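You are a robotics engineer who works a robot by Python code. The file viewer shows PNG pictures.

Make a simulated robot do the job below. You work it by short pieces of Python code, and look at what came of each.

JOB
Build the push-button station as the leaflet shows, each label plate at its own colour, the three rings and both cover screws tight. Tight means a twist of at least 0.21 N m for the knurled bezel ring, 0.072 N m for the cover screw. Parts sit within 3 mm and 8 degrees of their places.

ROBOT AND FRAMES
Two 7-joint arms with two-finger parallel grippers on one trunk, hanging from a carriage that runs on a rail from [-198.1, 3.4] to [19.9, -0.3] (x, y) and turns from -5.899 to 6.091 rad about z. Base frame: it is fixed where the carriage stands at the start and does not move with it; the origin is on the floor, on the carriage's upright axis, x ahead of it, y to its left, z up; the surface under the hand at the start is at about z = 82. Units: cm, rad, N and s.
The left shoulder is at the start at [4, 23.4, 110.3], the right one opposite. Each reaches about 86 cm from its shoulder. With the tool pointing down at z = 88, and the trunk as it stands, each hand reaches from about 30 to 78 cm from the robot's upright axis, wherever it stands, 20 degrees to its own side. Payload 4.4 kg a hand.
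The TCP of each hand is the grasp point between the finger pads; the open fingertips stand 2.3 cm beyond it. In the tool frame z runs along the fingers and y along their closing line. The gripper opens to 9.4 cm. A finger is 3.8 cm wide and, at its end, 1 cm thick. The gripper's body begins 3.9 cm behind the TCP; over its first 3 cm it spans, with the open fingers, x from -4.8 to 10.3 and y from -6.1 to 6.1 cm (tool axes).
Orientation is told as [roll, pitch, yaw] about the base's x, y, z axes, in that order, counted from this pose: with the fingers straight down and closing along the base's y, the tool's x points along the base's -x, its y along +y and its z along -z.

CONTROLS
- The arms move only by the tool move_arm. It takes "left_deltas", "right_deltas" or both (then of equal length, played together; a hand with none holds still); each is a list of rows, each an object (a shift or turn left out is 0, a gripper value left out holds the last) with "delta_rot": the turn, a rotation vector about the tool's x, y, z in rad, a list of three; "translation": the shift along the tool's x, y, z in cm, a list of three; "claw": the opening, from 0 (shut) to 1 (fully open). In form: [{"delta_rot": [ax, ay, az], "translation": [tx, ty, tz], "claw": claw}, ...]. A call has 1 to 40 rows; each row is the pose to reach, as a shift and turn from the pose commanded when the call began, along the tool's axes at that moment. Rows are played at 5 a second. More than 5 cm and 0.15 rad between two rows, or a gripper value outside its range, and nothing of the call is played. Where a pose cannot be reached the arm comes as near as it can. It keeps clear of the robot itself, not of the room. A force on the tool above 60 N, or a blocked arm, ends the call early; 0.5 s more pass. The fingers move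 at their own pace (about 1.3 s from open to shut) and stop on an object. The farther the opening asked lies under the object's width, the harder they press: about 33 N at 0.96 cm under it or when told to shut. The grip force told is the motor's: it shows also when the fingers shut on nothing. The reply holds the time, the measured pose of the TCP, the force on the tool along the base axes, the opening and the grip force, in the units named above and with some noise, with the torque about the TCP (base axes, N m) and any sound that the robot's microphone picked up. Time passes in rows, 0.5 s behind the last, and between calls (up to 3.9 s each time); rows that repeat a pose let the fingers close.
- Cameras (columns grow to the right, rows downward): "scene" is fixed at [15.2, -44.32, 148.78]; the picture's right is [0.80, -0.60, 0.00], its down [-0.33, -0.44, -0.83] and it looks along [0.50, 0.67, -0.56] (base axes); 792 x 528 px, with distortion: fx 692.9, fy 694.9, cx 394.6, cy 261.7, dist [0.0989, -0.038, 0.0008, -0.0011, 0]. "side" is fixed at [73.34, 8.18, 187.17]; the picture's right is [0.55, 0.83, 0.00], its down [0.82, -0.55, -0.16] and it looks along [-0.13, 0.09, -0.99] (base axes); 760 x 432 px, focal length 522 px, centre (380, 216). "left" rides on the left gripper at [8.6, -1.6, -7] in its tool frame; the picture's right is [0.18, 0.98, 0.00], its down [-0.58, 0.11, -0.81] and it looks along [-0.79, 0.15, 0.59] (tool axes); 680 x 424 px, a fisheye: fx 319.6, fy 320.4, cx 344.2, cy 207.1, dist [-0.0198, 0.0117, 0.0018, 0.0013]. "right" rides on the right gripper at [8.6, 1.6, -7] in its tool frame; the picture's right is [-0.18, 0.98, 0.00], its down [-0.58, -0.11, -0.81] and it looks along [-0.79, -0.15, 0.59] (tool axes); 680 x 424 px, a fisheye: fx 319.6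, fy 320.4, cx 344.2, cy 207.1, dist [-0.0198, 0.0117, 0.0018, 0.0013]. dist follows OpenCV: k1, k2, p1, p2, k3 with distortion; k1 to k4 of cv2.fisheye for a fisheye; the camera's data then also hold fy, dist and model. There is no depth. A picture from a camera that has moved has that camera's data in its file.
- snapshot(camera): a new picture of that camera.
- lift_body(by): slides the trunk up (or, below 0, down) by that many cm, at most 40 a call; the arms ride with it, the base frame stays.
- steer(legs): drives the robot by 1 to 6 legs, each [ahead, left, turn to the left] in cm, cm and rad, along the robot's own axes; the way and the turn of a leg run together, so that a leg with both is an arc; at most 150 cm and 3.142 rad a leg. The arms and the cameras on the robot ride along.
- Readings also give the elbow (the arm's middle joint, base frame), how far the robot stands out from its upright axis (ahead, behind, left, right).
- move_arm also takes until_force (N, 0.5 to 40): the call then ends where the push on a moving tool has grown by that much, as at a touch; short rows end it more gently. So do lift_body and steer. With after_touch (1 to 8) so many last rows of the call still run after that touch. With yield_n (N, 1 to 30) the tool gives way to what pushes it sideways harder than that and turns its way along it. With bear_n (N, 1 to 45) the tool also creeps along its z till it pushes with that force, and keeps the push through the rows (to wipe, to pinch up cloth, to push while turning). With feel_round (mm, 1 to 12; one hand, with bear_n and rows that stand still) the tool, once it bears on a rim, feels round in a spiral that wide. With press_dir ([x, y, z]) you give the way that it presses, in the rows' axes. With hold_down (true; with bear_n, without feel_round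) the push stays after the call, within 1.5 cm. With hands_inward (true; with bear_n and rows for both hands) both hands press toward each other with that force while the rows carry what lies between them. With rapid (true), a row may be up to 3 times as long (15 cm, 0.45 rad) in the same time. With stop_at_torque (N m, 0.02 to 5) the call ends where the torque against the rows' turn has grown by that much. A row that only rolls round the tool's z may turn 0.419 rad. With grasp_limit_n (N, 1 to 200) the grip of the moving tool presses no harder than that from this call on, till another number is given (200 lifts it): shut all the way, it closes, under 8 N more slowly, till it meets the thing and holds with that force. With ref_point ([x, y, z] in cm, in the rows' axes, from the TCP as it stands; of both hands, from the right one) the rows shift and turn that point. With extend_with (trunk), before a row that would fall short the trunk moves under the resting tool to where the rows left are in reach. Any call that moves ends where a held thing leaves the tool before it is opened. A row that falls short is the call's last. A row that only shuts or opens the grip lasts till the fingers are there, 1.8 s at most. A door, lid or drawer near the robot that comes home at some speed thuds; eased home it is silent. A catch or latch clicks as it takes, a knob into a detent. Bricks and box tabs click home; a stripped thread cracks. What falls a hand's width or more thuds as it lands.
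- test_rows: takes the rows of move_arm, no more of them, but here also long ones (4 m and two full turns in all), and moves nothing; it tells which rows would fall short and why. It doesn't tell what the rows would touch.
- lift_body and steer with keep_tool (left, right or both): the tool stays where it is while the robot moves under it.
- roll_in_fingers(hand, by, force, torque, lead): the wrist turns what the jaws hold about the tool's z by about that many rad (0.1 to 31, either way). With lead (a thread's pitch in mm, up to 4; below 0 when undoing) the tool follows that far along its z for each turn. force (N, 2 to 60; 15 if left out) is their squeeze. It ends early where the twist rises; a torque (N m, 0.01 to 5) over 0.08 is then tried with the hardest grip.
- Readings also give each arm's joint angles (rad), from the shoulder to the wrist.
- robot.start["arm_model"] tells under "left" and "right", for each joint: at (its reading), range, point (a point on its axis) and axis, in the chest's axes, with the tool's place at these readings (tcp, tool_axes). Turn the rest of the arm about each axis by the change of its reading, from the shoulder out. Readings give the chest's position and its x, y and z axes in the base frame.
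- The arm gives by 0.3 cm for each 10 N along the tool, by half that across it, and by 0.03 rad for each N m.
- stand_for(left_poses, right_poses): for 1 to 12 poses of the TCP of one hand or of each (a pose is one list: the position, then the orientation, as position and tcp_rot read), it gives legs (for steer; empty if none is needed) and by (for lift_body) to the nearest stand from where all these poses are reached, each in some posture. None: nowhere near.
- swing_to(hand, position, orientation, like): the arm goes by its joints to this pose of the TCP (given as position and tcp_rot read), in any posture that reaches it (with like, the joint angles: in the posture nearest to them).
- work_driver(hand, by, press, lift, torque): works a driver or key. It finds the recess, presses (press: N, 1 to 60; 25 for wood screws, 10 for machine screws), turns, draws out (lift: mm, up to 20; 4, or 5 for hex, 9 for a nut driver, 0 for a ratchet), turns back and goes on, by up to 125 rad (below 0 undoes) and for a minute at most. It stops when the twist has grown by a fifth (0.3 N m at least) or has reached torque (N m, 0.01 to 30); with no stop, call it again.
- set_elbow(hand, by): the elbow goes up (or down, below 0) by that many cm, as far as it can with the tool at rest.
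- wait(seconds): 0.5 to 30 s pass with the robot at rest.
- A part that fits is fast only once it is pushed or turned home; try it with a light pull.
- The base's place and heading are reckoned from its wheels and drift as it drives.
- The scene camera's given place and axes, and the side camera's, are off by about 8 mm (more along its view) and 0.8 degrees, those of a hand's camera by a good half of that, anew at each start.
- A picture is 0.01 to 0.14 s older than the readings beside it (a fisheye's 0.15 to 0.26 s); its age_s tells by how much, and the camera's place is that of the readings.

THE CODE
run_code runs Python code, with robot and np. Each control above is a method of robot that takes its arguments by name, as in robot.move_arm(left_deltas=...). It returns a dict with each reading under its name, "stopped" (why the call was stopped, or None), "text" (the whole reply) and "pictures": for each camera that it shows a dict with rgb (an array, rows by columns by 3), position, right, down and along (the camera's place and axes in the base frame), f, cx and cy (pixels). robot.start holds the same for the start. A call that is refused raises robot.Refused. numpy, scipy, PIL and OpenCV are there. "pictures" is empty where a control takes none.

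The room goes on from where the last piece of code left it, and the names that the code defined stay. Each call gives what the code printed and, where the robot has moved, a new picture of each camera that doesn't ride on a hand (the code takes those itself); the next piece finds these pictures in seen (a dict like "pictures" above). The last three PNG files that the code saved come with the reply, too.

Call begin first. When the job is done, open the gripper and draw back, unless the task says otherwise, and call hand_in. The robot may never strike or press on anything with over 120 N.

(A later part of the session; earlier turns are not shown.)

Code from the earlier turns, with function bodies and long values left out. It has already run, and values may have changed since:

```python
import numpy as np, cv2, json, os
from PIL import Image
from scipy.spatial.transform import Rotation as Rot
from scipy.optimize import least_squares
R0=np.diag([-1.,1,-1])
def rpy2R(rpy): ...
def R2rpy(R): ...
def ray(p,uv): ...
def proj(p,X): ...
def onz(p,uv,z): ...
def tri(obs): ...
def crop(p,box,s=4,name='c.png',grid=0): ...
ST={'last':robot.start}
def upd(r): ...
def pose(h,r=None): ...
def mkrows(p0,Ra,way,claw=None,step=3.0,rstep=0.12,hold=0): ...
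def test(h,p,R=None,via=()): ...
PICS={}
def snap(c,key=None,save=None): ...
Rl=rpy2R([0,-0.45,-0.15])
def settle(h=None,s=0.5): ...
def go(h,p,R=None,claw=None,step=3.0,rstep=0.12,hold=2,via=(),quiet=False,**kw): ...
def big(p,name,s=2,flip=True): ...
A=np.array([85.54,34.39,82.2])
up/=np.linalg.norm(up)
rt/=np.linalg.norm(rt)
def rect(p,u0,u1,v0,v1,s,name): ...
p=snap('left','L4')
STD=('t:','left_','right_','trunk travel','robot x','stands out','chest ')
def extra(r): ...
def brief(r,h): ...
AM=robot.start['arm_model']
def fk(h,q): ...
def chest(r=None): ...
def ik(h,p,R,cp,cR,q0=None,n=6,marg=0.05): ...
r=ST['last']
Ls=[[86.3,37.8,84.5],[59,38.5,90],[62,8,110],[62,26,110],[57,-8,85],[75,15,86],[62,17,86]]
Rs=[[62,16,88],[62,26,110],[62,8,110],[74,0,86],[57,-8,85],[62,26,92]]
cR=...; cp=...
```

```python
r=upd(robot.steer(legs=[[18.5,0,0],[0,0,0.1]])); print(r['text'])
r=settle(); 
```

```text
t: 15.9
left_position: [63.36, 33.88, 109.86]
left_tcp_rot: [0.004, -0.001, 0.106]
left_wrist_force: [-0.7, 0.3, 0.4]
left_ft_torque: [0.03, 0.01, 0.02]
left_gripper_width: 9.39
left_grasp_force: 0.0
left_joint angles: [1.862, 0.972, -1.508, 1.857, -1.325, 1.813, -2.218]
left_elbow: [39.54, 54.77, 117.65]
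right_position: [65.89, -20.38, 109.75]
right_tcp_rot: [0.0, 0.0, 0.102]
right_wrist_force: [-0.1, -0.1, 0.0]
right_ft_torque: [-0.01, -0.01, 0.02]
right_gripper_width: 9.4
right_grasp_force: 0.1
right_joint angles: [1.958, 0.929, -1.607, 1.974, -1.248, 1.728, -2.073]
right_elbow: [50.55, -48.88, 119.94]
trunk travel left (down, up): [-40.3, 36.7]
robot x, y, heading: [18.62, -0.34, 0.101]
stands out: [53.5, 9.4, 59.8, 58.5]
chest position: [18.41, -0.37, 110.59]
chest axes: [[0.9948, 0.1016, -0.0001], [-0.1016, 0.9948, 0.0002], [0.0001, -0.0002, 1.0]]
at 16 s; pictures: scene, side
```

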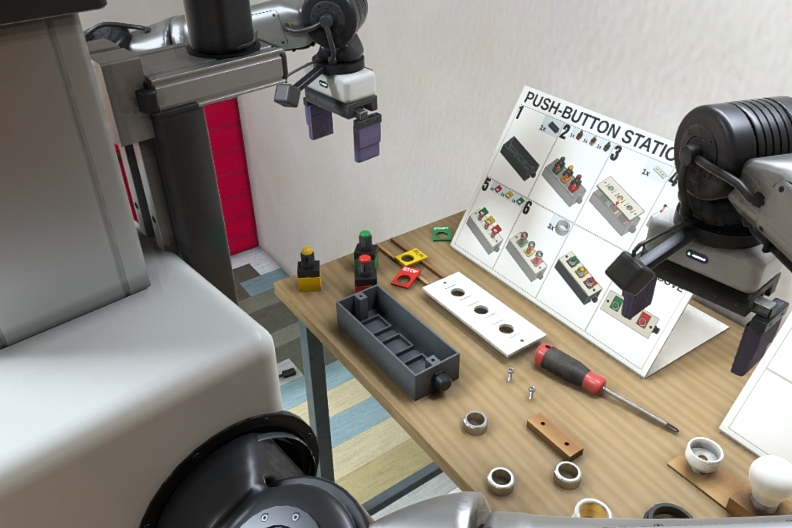

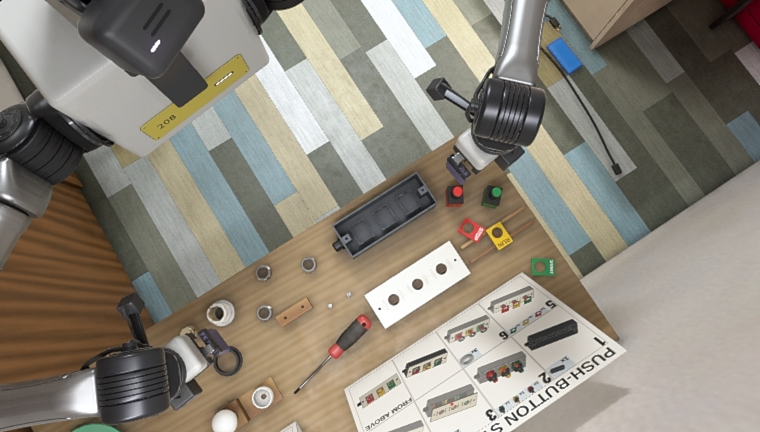

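```python
def Y(a,pitch=0,roll=0): return rpy2R([roll,pitch,a])
def look(h,p,R,key,**kw):
    go(h,p,R,quiet=True,**kw); r=settle(); extra(r); pp,_=pose(h)
    if np.linalg.norm(pp-np.array(p))>0.4: print('off',pp,p)
    return snap(h,key)
def snap(c,key=None,save=None):
    r=robot.snapshot(camera=c); p=r['pictures'][c]
    if c in('left','right'):
        p['tool']=pose(c); p['hand']=c
    if key: PICS[key]=p
    if save: Image.fromarray(p['rgb']).save(save)
    return p
p=look('left',[60,34,97],Y(0),'A1'); big(p,'a.png',flip=False)
p=look('left',[59,21,95],Y(0),'A2'); big(p,'b.png',flip=False)
p=look('left',[59,10,95],Y(0),'A3'); big(p,'c.png',flip=False)
```

```text
at 23 s; pictures: scene, side, a.png, b.png, c.png
```

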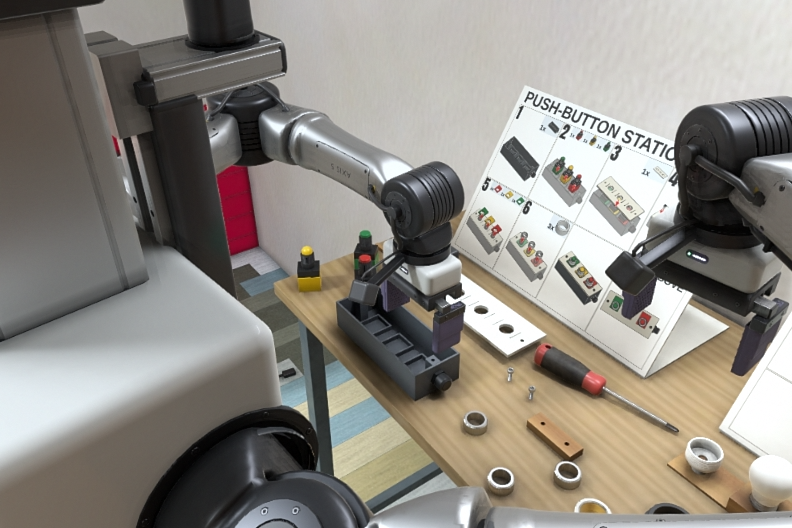

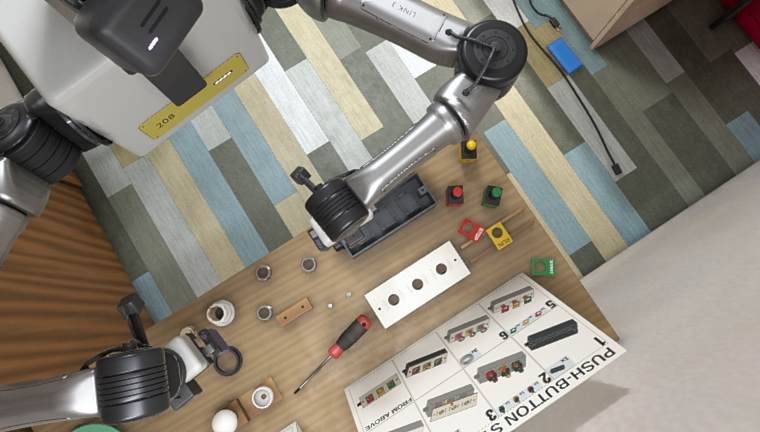

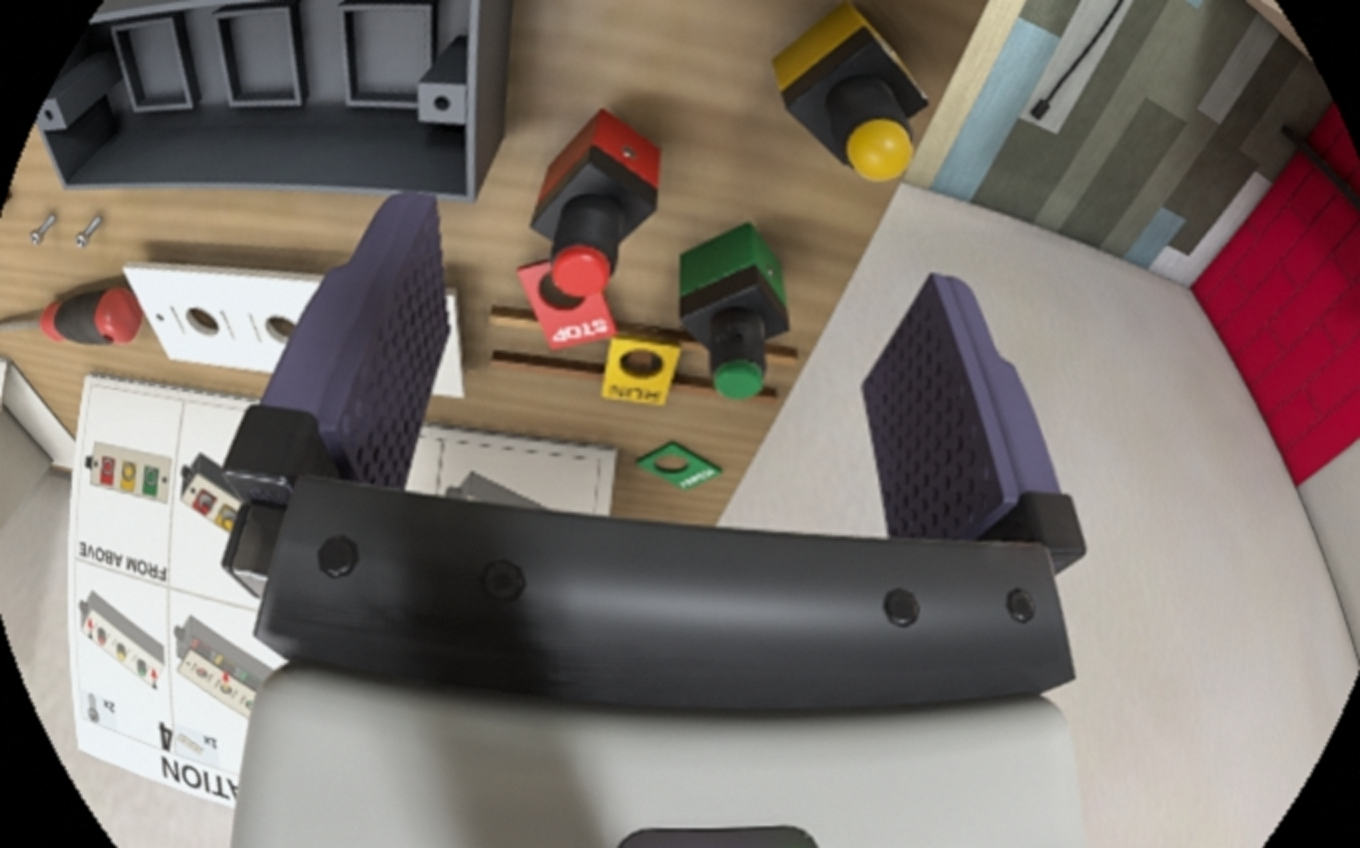

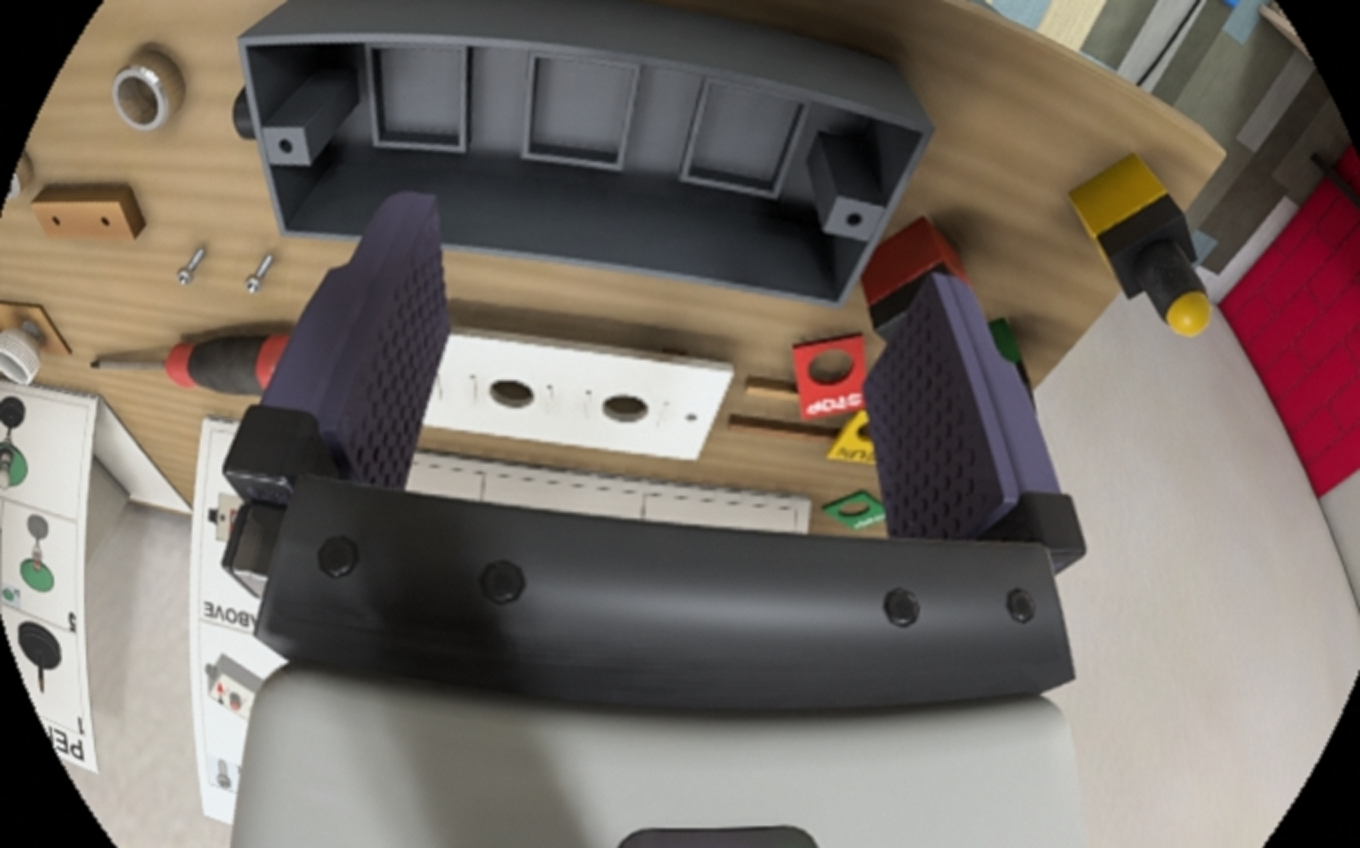

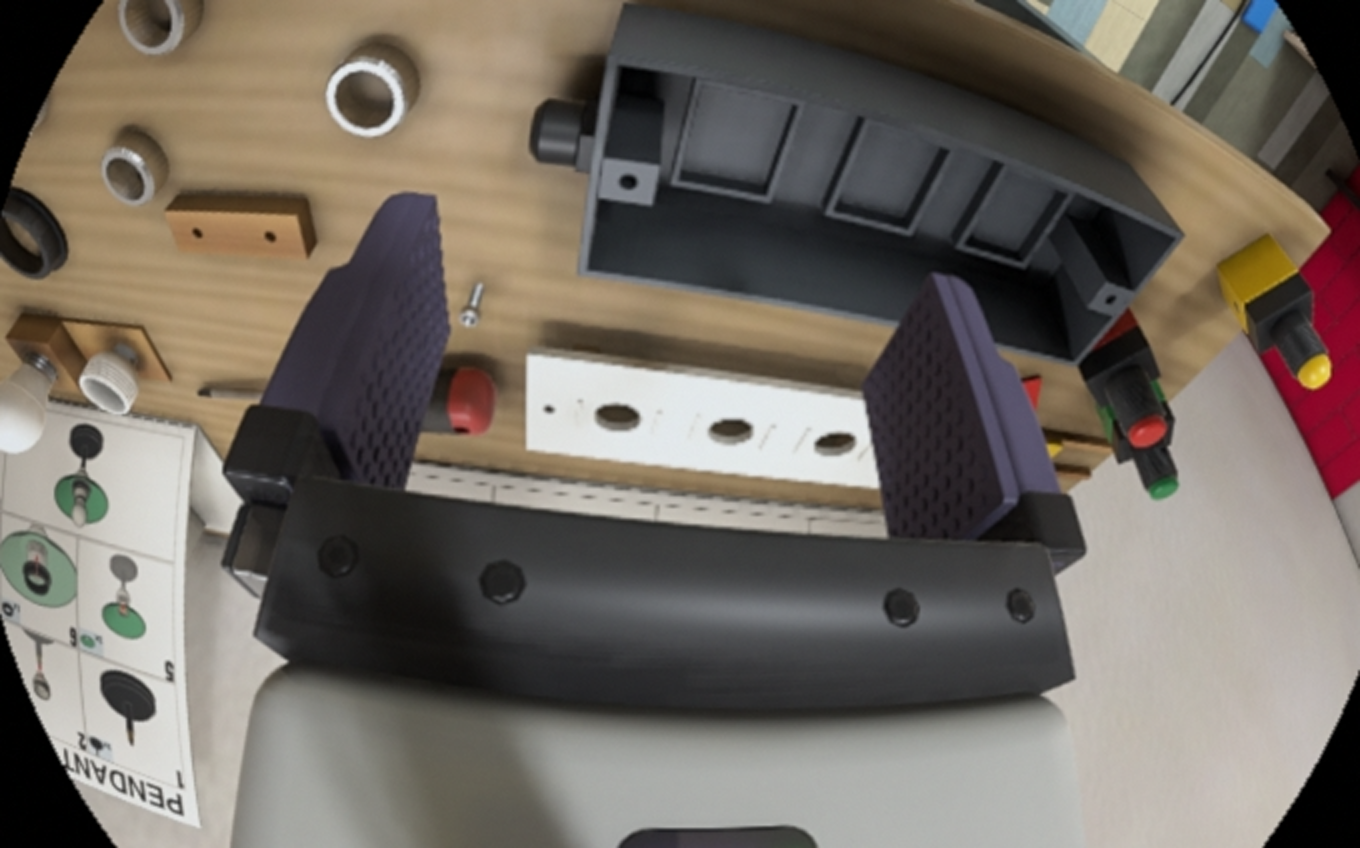

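```python
views=[([68,8,95],Y(0)),([70,22,95],Y(0)),([64,22,96],Y(-0.6)),([66,14,97],Y(0.8)),([68,12,96],Y(1.57)),([68,22,96],Y(1.57)),([70,16,100],Y(2.3)),([64,15,103],Y(0.1,0.35)),([62,15,100],Y(0,0,0.3))]
for i,(pp,RR) in enumerate(views): look('left',pp,RR,f'B{i}')
def sheet(keys,name,cols=2,rows=(0,300)):
    ims=[PICS[k]['rgb'][rows[0]:rows[1]].copy() for k in keys]
    for im,k in zip(ims,keys): cv2.putText(im,k,(5,rows[1]-rows[0]-8),0,.6,(255,255,0),2)
    while len(ims)%cols: ims.append(np.zeros_like(ims[0]))
    Image.fromarray(np.vstack([np.hstack(ims[i:i+cols]) for i in range(0,len(ims),cols)])).save(name)
sheet([f'B{i}' for i in range(6)],'a.png'); sheet([f'B{i}' for i in range(6,9)]+['A2'],'b.png')
```

```text
off [68.05  7.93 95.47] [68, 8, 95]
off [67.72 21.67 96.2 ] [68, 22, 96]
at 46 s; pictures: scene, side, a.png, b.png
```

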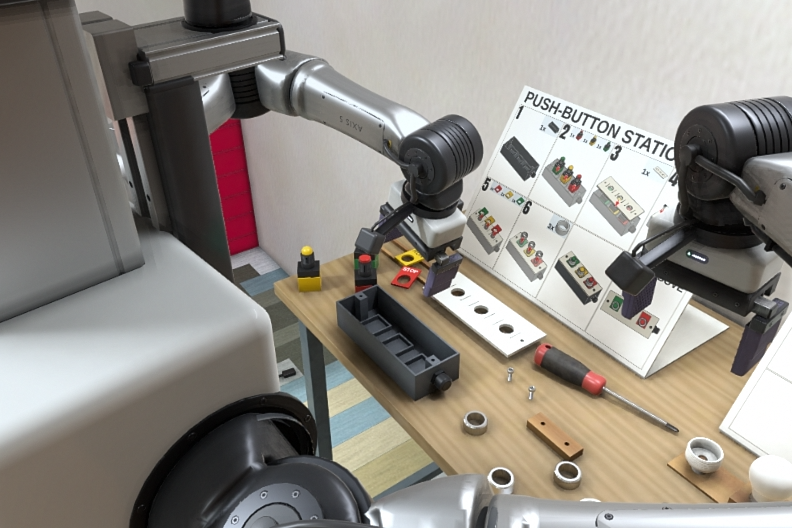

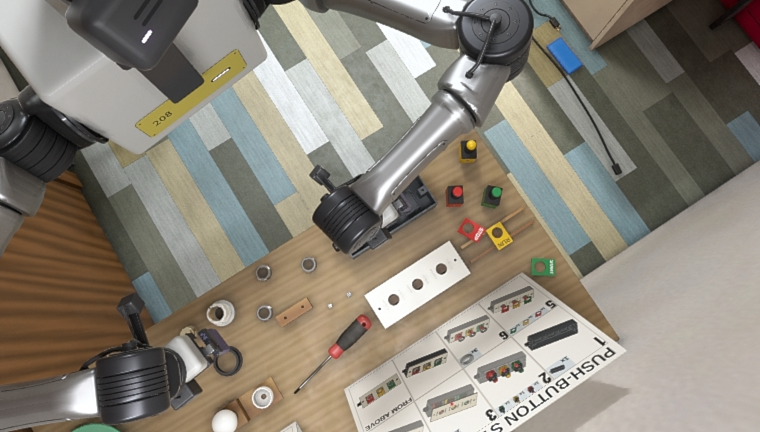

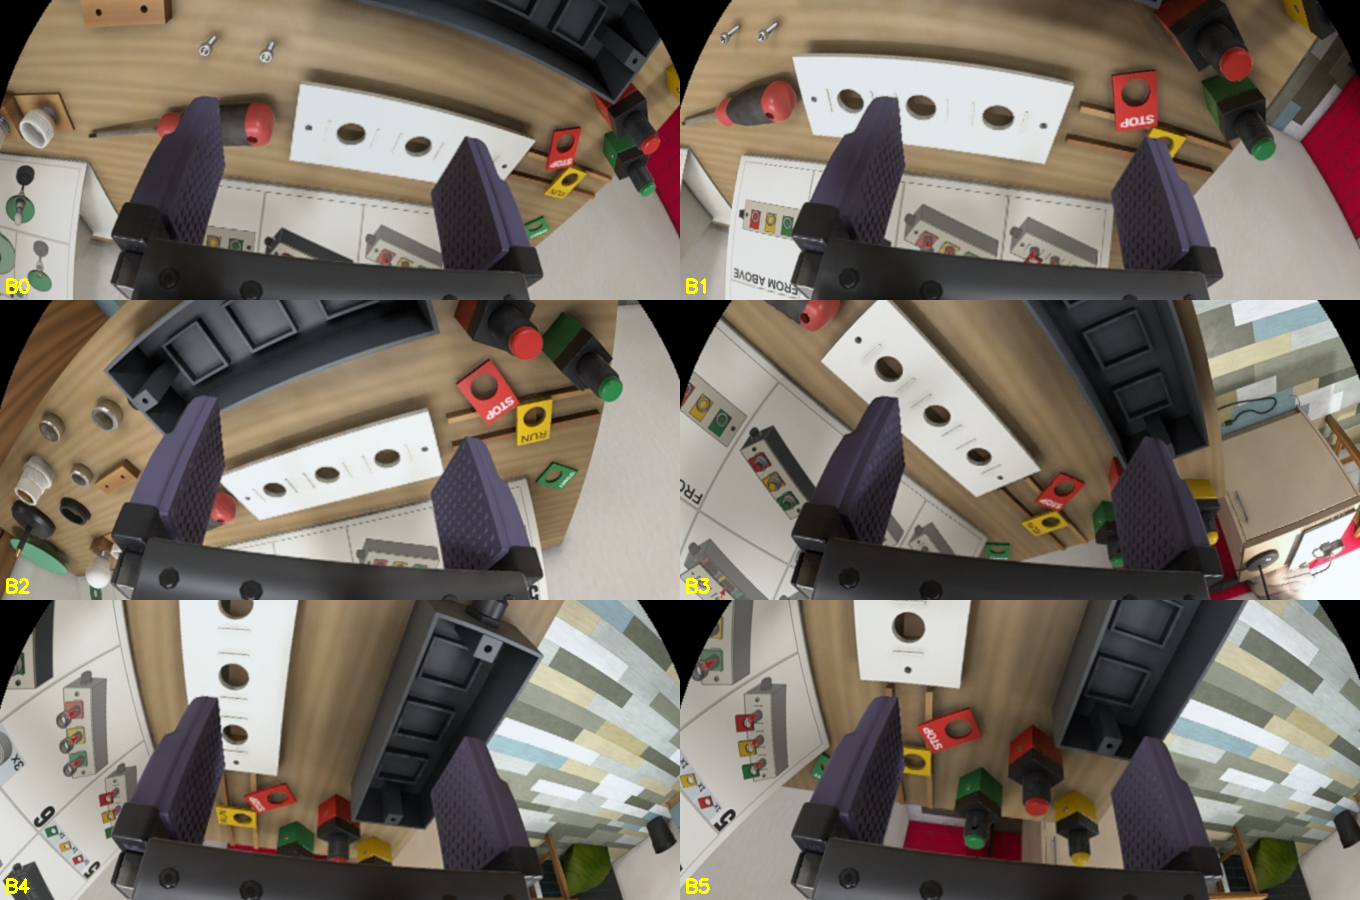

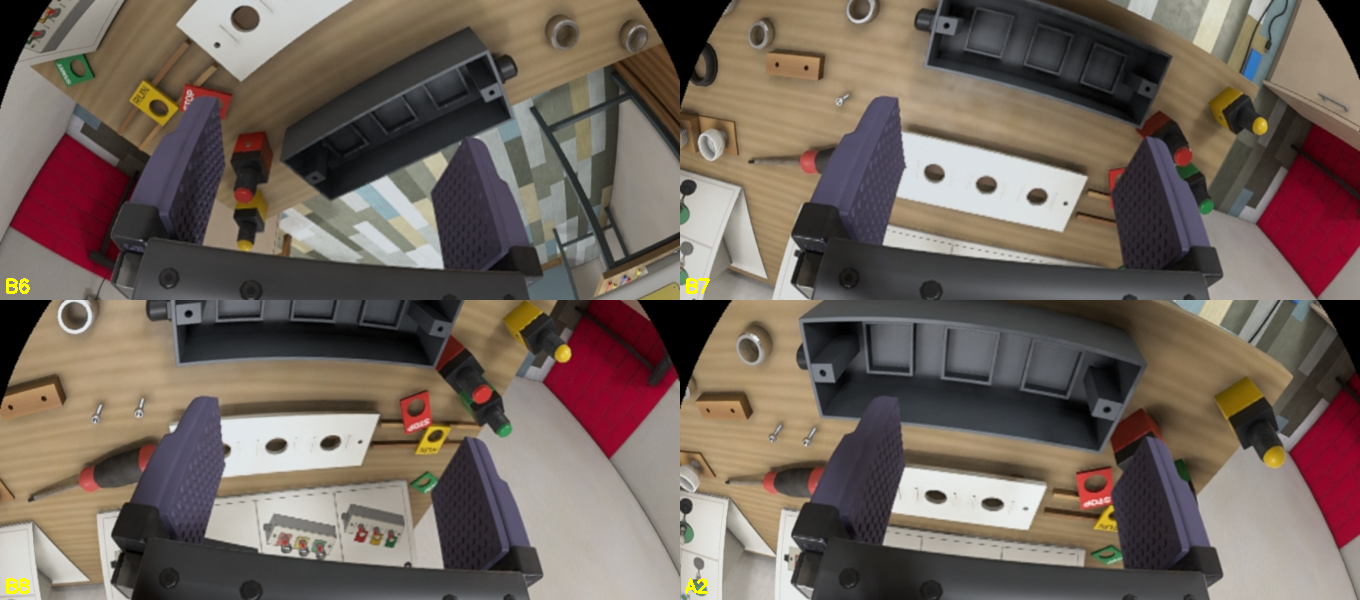

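```python
def blob(p,uv,r=6,dark=True):
    g=p['rgb'].astype(float).mean(2); g=g if dark else 255-g
    u,v=uv
    for it in range(3):
        x0,y0=int(round(u))-r,int(round(v))-r
        w=g[max(y0,0):y0+2*r+1,max(x0,0):x0+2*r+1]
        Yy,Xx=np.mgrid[max(y0,0):max(y0,0)+w.shape[0],max(x0,0):max(x0,0)+w.shape[1]]
        m=np.hypot(Xx-u,Yy-v)<=r
        mi=np.hypot(Xx-u,Yy-v)<=min(3,r)
        lo=w[mi].min(); bg=np.percentile(w[m],70); th=lo+(bg-lo)*0.7
        b=((w<th)&m).astype(np.uint8); n,lab=cv2.connectedComponents(b,connectivity=4)
        idx=np.unravel_index(np.argmin(np.where(mi,w,1e9)),w.shape)
        wt=np.where(lab==lab[idx],th-w,0)
        u,v=(wt*Xx).sum()/wt.sum(),(wt*Yy).sum()/wt.sum()
    return np.array([u,v])
raw={'A1':dict(PG=(25,57),PF=(220.5,51),CG=(80,158.5)),
'A2':dict(PG=(143,73),PF=(427,109),CF=(345.5,208.5),K1=(28,110),K2=(52.5,110.5)),
'A3':dict(PG=(314,91),PF=(555,150),CG=(274,204.5),K1=(98.5,116.5),K2=(135,118)),
'B0':dict(CG=(308,127),CF=(502,166),PF=(635,61),K1=(97,12),K2=(142,12)),
'B1':dict(CG=(134,99),CF=(363,125)),'B2':dict(CG=(247,198),CF=(424,149),PG=(145,99)),
'B3':dict(CG=(178,40),CF=(321,177)),'B4':dict(CF=(236,162),PG=(488,49),PF=(391,219)),
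'B5':dict(CF=(227,70),PF=(430,145)),'B6':dict(CF=(217,44),PG=(492,93),PF=(319,178)),
'B7':dict(PG=(265,25),PF=(464,88),CF=(385,203),K1=(97,66),K2=(123,68)),
'B8':dict(PG=(188,13),PF=(439,28),CF=(360,141),K1=(10,106),K2=(43,98))}
OBS=[]
for k,d in raw.items():
    for n,uv in d.items():
        b=blob(PICS[k],uv,6); OBS.append((k,n,b))
        if np.linalg.norm(b-uv)>1.6: print('moved',k,n,uv,b)
# nominal mounts
MN={}
for h in('left','right'):
    p=robot.start['pictures'][h]; t,R=pose(h,robot.start)
def mount(p):
    t,R=p['tool']; return R.T@(p['position']-t), R.T@np.stack([p['right'],p['down'],p['along']],1)
for k in ['A1','B3','B6']: print(mount(PICS[k])[0])
CAL={'left':np.zeros(6),'right':np.zeros(6)}
def cal(p,x=None):
    if 'hand' not in p: return p
    x=CAL[p['hand']] if x is None else x
    t,R=p['tool']; M=np.stack([p['right'],p['down'],p['along']],1)@Rot.from_rotvec(x[3:6]).as_matrix()
    q=dict(p); q['position']=p['position']+R@x[:3]; q['right'],q['down'],q['along']=M.T; q.pop('hand'); return q
def BA(OBS,hands):
    names=sorted({n for _,n,_ in OBS})
    X0=[tri([(cal(PICS[k]),uv) for k,m,uv in OBS if m==n])[0] for n in names]
    nh=len(hands)
    def f(x):
        c={h:x[6*i:6*i+6] for i,h in enumerate(hands)}; X=x[6*nh:].reshape(-1,3)
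        res=[proj(cal(PICS[k],c.get(PICS[k]['hand'])),X[names.index(n)])[0]-uv for k,n,uv in OBS]
        pr=[c[h]/np.array([.5,.5,.5,.01,.01,.01])*0.5 for h in hands]
        return np.concatenate(res+pr)
    s=least_squares(f,np.r_[np.concatenate([CAL[h] for h in hands]),np.ravel(X0)],loss='soft_l1')
    res=s.fun[:2*len(OBS)].reshape(-1,2)
    cov=np.linalg.inv(s.jac.T@s.jac)*np.mean(res**2)
    return s.x[:6*nh],dict(zip(names,s.x[6*nh:].reshape(-1,3))),res,np.sqrt(np.diag(cov))
x,P,res,sg=BA(OBS,['left']); print(x,sg[:6]); print(P); print('rms',res.std())
for o,r_ in zip(OBS,res): print(o[0],o[1],r_,end='; ')
```

```text
moved B0 CF (502, 166) [503.928 165.928]
moved B0 K2 (142, 12) [143.553   8.641]
moved B4 PF (391, 219) [392.81  219.153]
moved B6 PF (319, 178) [314.411 177.69 ]
moved B7 PF (464, 88) [467.199  88.636]
moved B7 K1 (97, 66) [96.661 64.195]
moved B7 K2 (123, 68) [125.708  67.57 ]
[ 8.758 -1.677 -7.004]
[ 8.646 -1.662 -6.857]
[ 8.721 -1.752 -6.99 ]
[-0.024  0.165 -0.249 -0.001  0.007 -0.006] [0.059 0.057 0.096 0.003 0.002 0.002]
{'CF': array([75.356, 24.549, 84.164]), 'CG': array([74.969,  6.819, 84.135]), 'K1': array([66.172, -9.351, 83.578]), 'K2': array([66.26 , -5.428, 83.553]), 'PF': array([60.536, 26.739, 86.823]), 'PG': array([60.221,  8.961, 86.896])}
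rms 0.660066997420665
A1 PG [-1.07   1.623]; A1 PF [0.18  1.672]; A1 CG [-0.597  0.692]; A2 PG [ 0.86  -1.035]; A2 PF [-0.163 -0.938]; A2 CF [-0.591 -0.963]; A2 K1 [ 0.384 -0.919]; A2 K2 [ 0.391 -0.989]; A3 PG [-0.851  0.554]; A3 PF [-0.614 -0.188]; A3 CG [-0.703 -0.042]; A3 K1 [-0.35  0.93]; A3 K2 [-0.457  0.84 ]; B0 CG [-0.165 -0.444]; B0 CF [0.3   0.098]; B0 PF [ 0.459 -0.096]; B0 K1 [ 0.165 -0.185]; B0 K2 [ 0.213 -0.187]; B1 CG [-0.285 -0.268]; B1 CF [-0.68   0.423]; B2 CG [ 0.746 -1.109]; B2 CF [ 1.303 -0.543]; B2 PG [ 1.431 -1.202]; B3 CG [0.091 1.466]; B3 CF [0.198 2.024]; B4 CF [ 0.062 -0.408]; B4 PG [ 0.189 -0.118]; B4 PF [-0.236 -0.144]; B5 CF [ 0.638 -0.958]; B5 PF [ 0.878 -0.277]; B6 CF [-0.265  0.369]; B6 PG [-0.126  0.671]; B6 PF [-0.464  0.299]; B7 PG [-0.098 -0.371]; B7 PF [0.773 0.195]; B7 CF [0.21  0.483]; B7 K1 [-0.232 -0.128]; B7 K2 [-0.195 -0.16 ]; B8 PG [-0.145  0.272]; B8 PF [-0.111  0.13 ]; B8 CF [-0.344  0.322]; B8 K1 [0.083 0.161]; B8 K2 [0.105 0.282];
at 46 s; pictures: none, as the robot has not moved
```

```python
CAL['left']=x.copy()
for i in range(4):
    r=settle(); p=snap('left'); print(r['left_position'],r['left_tcp_rot'],p['position'],mount(p)[0],r['chest position'])
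go('left',[58,36,106],Y(0))
go('right',[64,-8,100],Y(0))
views=[([66,0,95],Y(0)),([60,8,96],Y(0.0)),([62,18,97],Y(0.6)),([68,14,97],Y(-0.8)),([68,10,96],Y(-1.57)),([66,20,98],Y(-1.57)),([68,10,100],Y(-2.3)),([64,12,103],Y(0.1,0.35)),([62,10,100],Y(0,0,-0.3))]
go('left',[52,45,108],Y(0))
for i,(pp,RR) in enumerate(views): look('right',pp,RR,f'C{i}',hold=4)
sheet([f'C{i}' for i in range(6)],'a.png'); sheet([f'C{i}' for i in range(6,9)],'b.png')
```

```text
[61.87, 14.98, 100.11] [0.293, -0.002, 0.001] [ 53.22  11.47 106.29] [ 8.641 -1.562 -6.944] [18.41, -0.31, 112.37]
[61.87, 14.98, 100.11] [0.293, -0.002, 0.001] [ 53.22  11.47 106.29] [ 8.641 -1.562 -6.944] [18.41, -0.31, 112.37]
[61.87, 14.98, 100.11] [0.293, -0.002, 0.001] [ 53.22  11.47 106.29] [ 8.641 -1.562 -6.944] [18.41, -0.31, 112.37]
[61.87, 14.98, 100.11] [0.293, -0.002, 0.001] [ 53.22  11.47 106.29] [ 8.641 -1.562 -6.944] [18.41, -0.31, 112.37]
t=50.1 left p=[58.2, 36.0, 105.83] rot=[0.006, 0.003, -0.005] F=[0.1, -0.2, -0.2] T=[-0.04, -0.01, -0.03] w=9.39 g=0.0 mF=[0.1, 0.15, 0.04]
   >> left joints allow a turn about the tool's z of: [0.698, -5.236]
t=52.0 right p=[64.09, -8.12, 100.17] rot=[0.001, -0.004, 0.002] F=[-0.1, 0.0, 0.5] T=[0.0, -0.01, -0.01] w=9.4 g=0.1 mF=[-0.11, 0.18, 0.06]
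   >> right joints allow a turn about the tool's z of: [4.712, -1.222]
t=53.4 left p=[51.94, 44.76, 107.87] rot=[-0.001, -0.002, 0.005] F=[0.4, 0.3, 0.0] T=[0.01, -0.03, 0.0] w=9.39 g=0.1 mF=[-0.34, 0.19, 0.31]
   >> left joints allow a turn about the tool's z of: [0.349, -5.411]
at 80 s; pictures: scene, side, a.png, b.png
```

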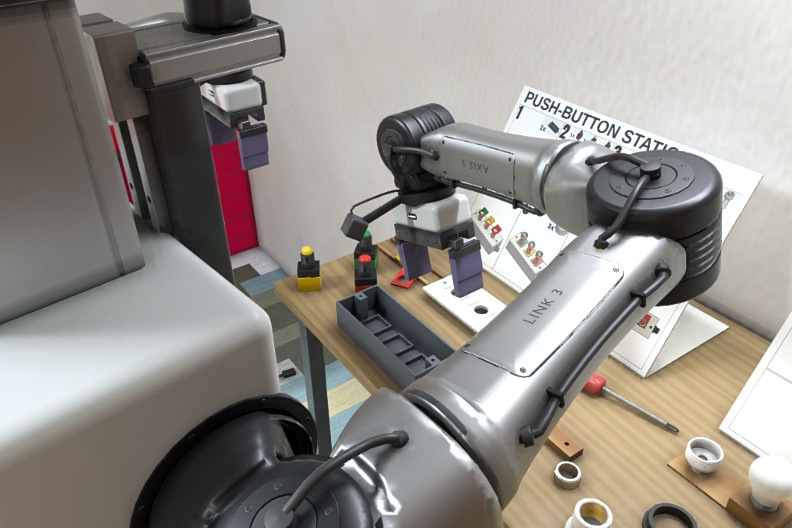

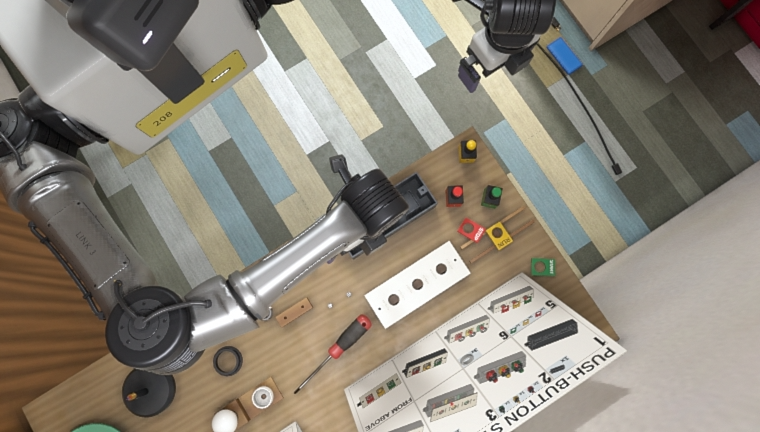

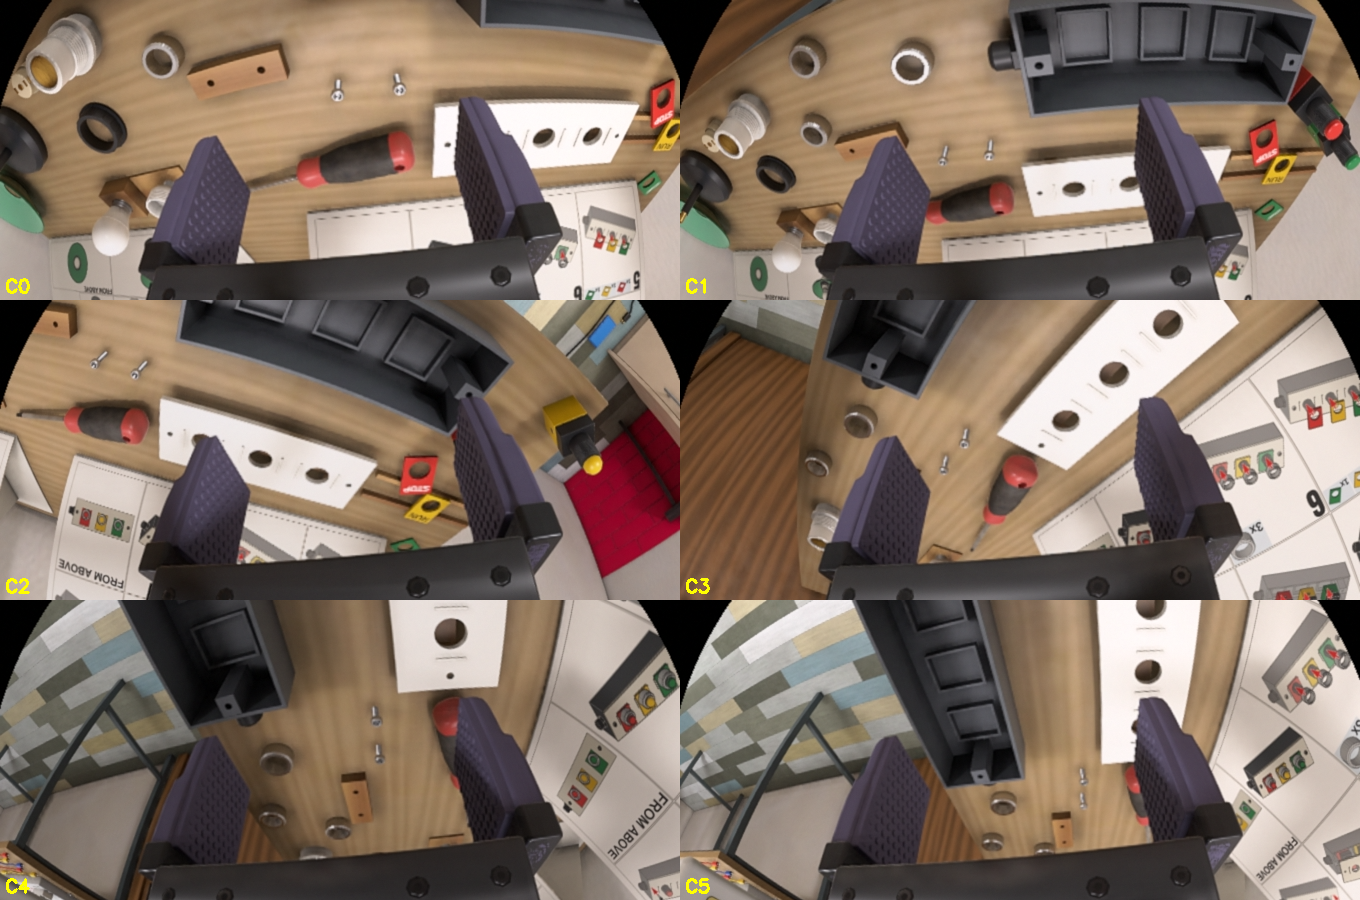

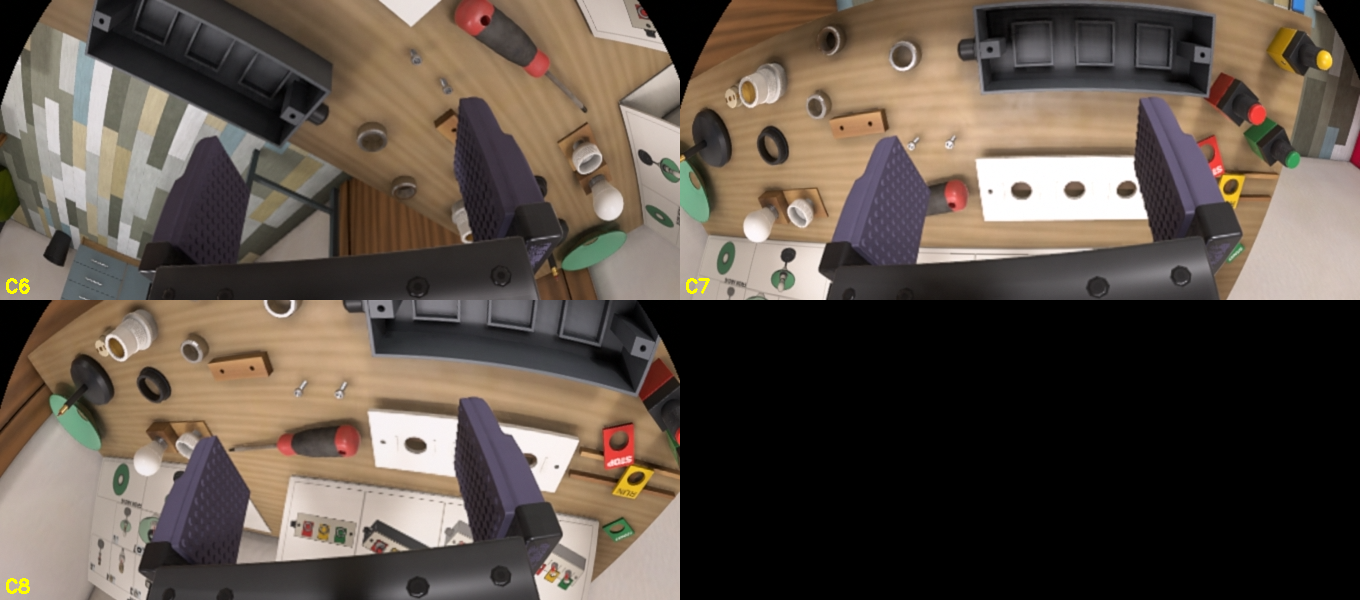

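```python
rawR={'C0':dict(K1=(212,82),K2=(261,70),CG=(447,145),CF=(617,135)),
'C1':dict(PG=(359,65),PF=(612,62),CG=(359,192),K1=(171,152)),
'C2':dict(CG=(169,134),CF=(355,180),K2=(54,24)),
'C3':dict(CG=(361,145),PG=(193,67)),
'C4':dict(CG=(450,76),PG=(230,107),K2=(356,193),K1=(359,213)),
'C5':dict(PG=(300,175)),
'C6':dict(PF=(102,21),PG=(293,116),K2=(452,129)),
'C7':dict(PG=(310,48),PF=(521,54),CG=(310,191),K1=(163,128),K2=(190,123)),
'C8':dict(PG=(384,8),PF=(642,48),CG=(382,142),CF=(556,167),K1=(222,70),K2=(252,68))}
OBSR=[]
for k,d in rawR.items():
    for n,uv in d.items():
        b=blob(PICS[k],uv,6); OBSR.append((k,n,b))
        if np.linalg.norm(b-uv)>1.6: print('moved',k,n,uv,b)
for k in list(raw)+list(rawR):
    m,M=mount(PICS[k]); M0=mount(PICS['A1' if k in raw else 'C0'])[1]
    print(k,m,Rot.from_matrix(M0.T@M).as_rotvec()*1000)
x,P2,res,sg=BA(OBSR,['right']); print(x,sg[:6]); print(P2); print('rms',res.std())
```

```text
moved C0 K1 (212, 82) [210.207  82.759]
moved C1 K1 (171, 152) [171.556 150.44 ]
moved C4 PG (230, 107) [227.903 106.001]
moved C4 K1 (359, 213) [360.461 214.581]
moved C6 K2 (452, 129) [457.923 129.634]
moved C7 K1 (163, 128) [161.305 127.545]
moved C8 PG (384, 8) [380.608   7.996]
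A1 [ 8.758 -1.677 -7.004] [-0. -0.  0.]
A2 [ 8.643 -1.606 -7.151] [ 0.929 -2.375 -2.024]
A3 [ 8.671 -1.498 -7.053] [ 2.091 -1.786 -1.031]
B0 [ 8.742 -1.53  -7.035] [ 1.852 -4.352 -1.133]
B1 [ 8.607 -1.782 -7.155] [ 5.563 -1.713  0.141]
B2 [ 8.482 -1.644 -7.101] [ 2.21  -2.459 -2.503]
B3 [ 8.646 -1.662 -6.857] [ 3.171 -2.158 -1.513]
B4 [ 8.617 -1.591 -7.153] [ 4.981 -1.588 -2.363]
B5 [ 8.627 -1.851 -6.883] [ 4.33  -2.862 -2.816]
B6 [ 8.721 -1.752 -6.99 ] [ 3.357 -0.584 -1.075]
B7 [ 8.613 -1.68  -6.916] [ 2.885 -2.455 -0.168]
B8 [ 8.634 -1.579 -6.949] [ 3.992 -1.508 -3.054]
C0 [ 8.596  1.567 -7.102] [-0.  0. -0.]
C1 [ 8.759  1.61  -6.959] [-2.012  1.62   1.125]
C2 [ 8.585  1.65  -7.107] [-2.644 -1.426  0.864]
C3 [ 8.695  1.683 -7.193] [-3.738  2.219  3.208]
C4 [ 8.632  1.468 -7.174] [-0.639 -1.536 -0.302]
C5 [ 8.529  1.633 -7.014] [-1.213  2.24  -0.829]
C6 [ 8.836  1.449 -7.039] [-3.806 -0.96  -0.414]
C7 [ 8.625  1.663 -7.199] [-0.425 -0.604  2.053]
C8 [ 8.65   1.723 -6.814] [-4.624  0.654 -0.321]
[ 0.072  0.226 -0.208  0.001  0.     0.   ] [0.129 0.128 0.184 0.005 0.005 0.004]
{'CF': array([75.59 , 24.943, 83.541]), 'CG': array([74.989,  6.813, 83.958]), 'K1': array([66.162, -9.529, 83.311]), 'K2': array([66.312, -5.621, 83.254]), 'PF': array([60.464, 26.742, 86.579]), 'PG': array([60.17 ,  8.955, 86.672])}
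rms 1.1471506517630794
at 80 s; pictures: none, as the robot has not moved
```

```python
for h,keys in(('left',list(raw)),('right',list(rawR))):
    ms=[mount(PICS[k]) for k in keys]
    MN[h]=(np.array([8.6,-1.6 if h=='left' else 1.6,-7.0]),Rot.from_matrix([m[1] for m in ms]).mean().as_matrix())
    print(np.mean([m[0] for m in ms],0))
WT={'w':0.0}
def cal(p,x=None):
    if 'hand' not in p: return p
    h=p['hand']; x=CAL[h] if x is None else x; w=WT['w']
    t,R=p['tool']; Mg=np.stack([p['right'],p['down'],p['along']],1); Mt=R@MN[h][1]
    M=Mg@Rot.from_rotvec(w*Rot.from_matrix(Mg.T@Mt).as_rotvec()).as_matrix()
    c=p['position']*(1-w)+w*(t+R@MN[h][0])
    M=M@Rot.from_rotvec(x[3:6]).as_matrix()
    q=dict(p); q['position']=c+R@x[:3]; q['right'],q['down'],q['along']=M.T; q.pop('hand'); return q
OBSR=[o for o in OBSR if (o[0],o[1]) not in[('C6','K2'),('C8','PG')]]
for w in(0,0.5,1):
    WT['w']=w
    for h,O in(('left',OBS),('right',OBSR)):
        x,P2,res,sg=BA(O,[h]); print(w,h,x,'rms',res.std().round(3),P2['PG'],P2['PF'],P2['CG'])
```

```text
[ 8.647 -1.654 -7.021]
[ 8.656  1.605 -7.067]
0 left [-0.024  0.165 -0.249 -0.001  0.007 -0.006] rms 0.66 [60.221  8.961 86.896] [60.536 26.739 86.823] [74.969  6.819 84.135]
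0 right [ 0.114  0.205 -0.196  0.001  0.001  0.001] rms 1.076 [60.135  8.951 86.599] [60.452 26.789 86.517] [74.994  6.817 83.913]
0.5 left [ 0.041  0.117 -0.277  0.     0.009 -0.007] rms 0.449 [60.202  8.9   86.804] [60.455 26.715 86.796] [75.041  6.783 84.007]
0.5 right [ 0.045  0.196 -0.31   0.002  0.001 -0.001] rms 1.031 [60.198  8.906 86.762] [60.467 26.605 86.774] [74.996  6.805 84.044]
1 left [ 0.116  0.065 -0.316  0.001  0.011 -0.008] rms 0.567 [60.171  8.835 86.731] [60.381 26.693 86.786] [75.096  6.742 83.886]
1 right [ 0.024  0.16  -0.443  0.003  0.003 -0.004] rms 1.163 [60.249  8.868 86.91 ] [60.448 26.473 87.004] [75.027  6.815 84.156]
at 80 s; pictures: none, as the robot has not moved
```

```python
WT['w']=0.5
x,P,res,sg=BA(OBS+OBSR,['left','right'])
for o,r_ in zip(OBS+OBSR,res):
    if np.linalg.norm(r_)>1.3: print(o[0],o[1],r_)
O2=[o for o,r_ in zip(OBS+OBSR,res) if np.linalg.norm(r_)<2.2]
x,P,res,sg=BA(O2,['left','right']); print(x,sg[:12]); print(P,res.std())
CAL['left']=x[:6].copy(); CAL['right']=x[6:].copy()
def ortho(p,cx,cy,z,w,h,s=30,name=None,grid=True,ang=0):
    # top view: up = +x, left = +y
    q=cal(p)
    V,U=np.mgrid[0:int(h*s),0:int(w*s)]
    a=(h/2-(V+.5)/s); b=(w/2-(U+.5)/s); ca,sa=np.cos(ang),np.sin(ang)
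    X=np.stack([cx+a*ca-b*sa,cy+a*sa+b*ca,np.full(U.shape,z)],-1)
    uv=proj(q,X.reshape(-1,3)).reshape(*U.shape,2).astype(np.float32)
    im=cv2.remap(p['rgb'],uv[...,0],uv[...,1],cv2.INTER_CUBIC)
    if grid:
        ox,oy=(cx,cy) if ang==0 else (0,0)
        for xx in range(int(np.ceil(ox-h/2)),int(np.floor(ox+h/2))+1):
            v=int((ox+h/2-xx)*s); cv2.line(im,(0,v),(7,v),(255,255,0),1); cv2.putText(im,str(xx),(8,v+4),0,.35,(255,255,0),1)
            for yy in range(int(np.ceil(oy-w/2)),int(np.floor(oy+w/2))+1):
                u=int((oy+w/2-yy)*s); cv2.circle(im,(u,v),1,(0,255,255),-1)
        for yy in range(int(np.ceil(oy-w/2)),int(np.floor(oy+w/2))+1):
            u=int((oy+w/2-yy)*s); cv2.line(im,(u,0),(u,7),(255,255,0),1); cv2.putText(im,str(yy),(u-6,18),0,.35,(255,255,0),1)
    if name: Image.fromarray(im).save(name)
    return im
def stack(ims,name,ax=0): Image.fromarray(np.concatenate(ims,ax)).save(name)
stack([ortho(PICS[k],60.3,17.8,86.8,24,10,45) for k in('A2','C7')],'a.png')
stack([ortho(PICS[k],60.3,17.8,82.8,24,10,45) for k in('A2','C7')],'b.png')
stack([ortho(PICS[k],75.2,15.7,84.0,24,10,45) for k in('B1','B3')],'c.png')
```

```text
B2 PG [ 1.392 -0.03 ]
C2 CF [-6.718  5.829]
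[ 0.053  0.124 -0.247 -0.001  0.009 -0.007  0.034  0.161 -0.375  0.004  0.002 -0.   ] [0.031 0.03  0.046 0.001 0.001 0.001 0.032 0.038 0.045 0.001 0.001 0.001]
{'CF': array([75.349, 24.61 , 84.026]), 'CG': array([75.013,  6.797, 84.027]), 'K1': array([66.237, -9.56 , 83.377]), 'K2': array([66.309, -5.577, 83.399]), 'PF': array([60.464, 26.701, 86.776]), 'PG': array([60.197,  8.905, 86.778])} 0.43224538075901364
at 80 s; pictures: a.png, b.png, c.png
```

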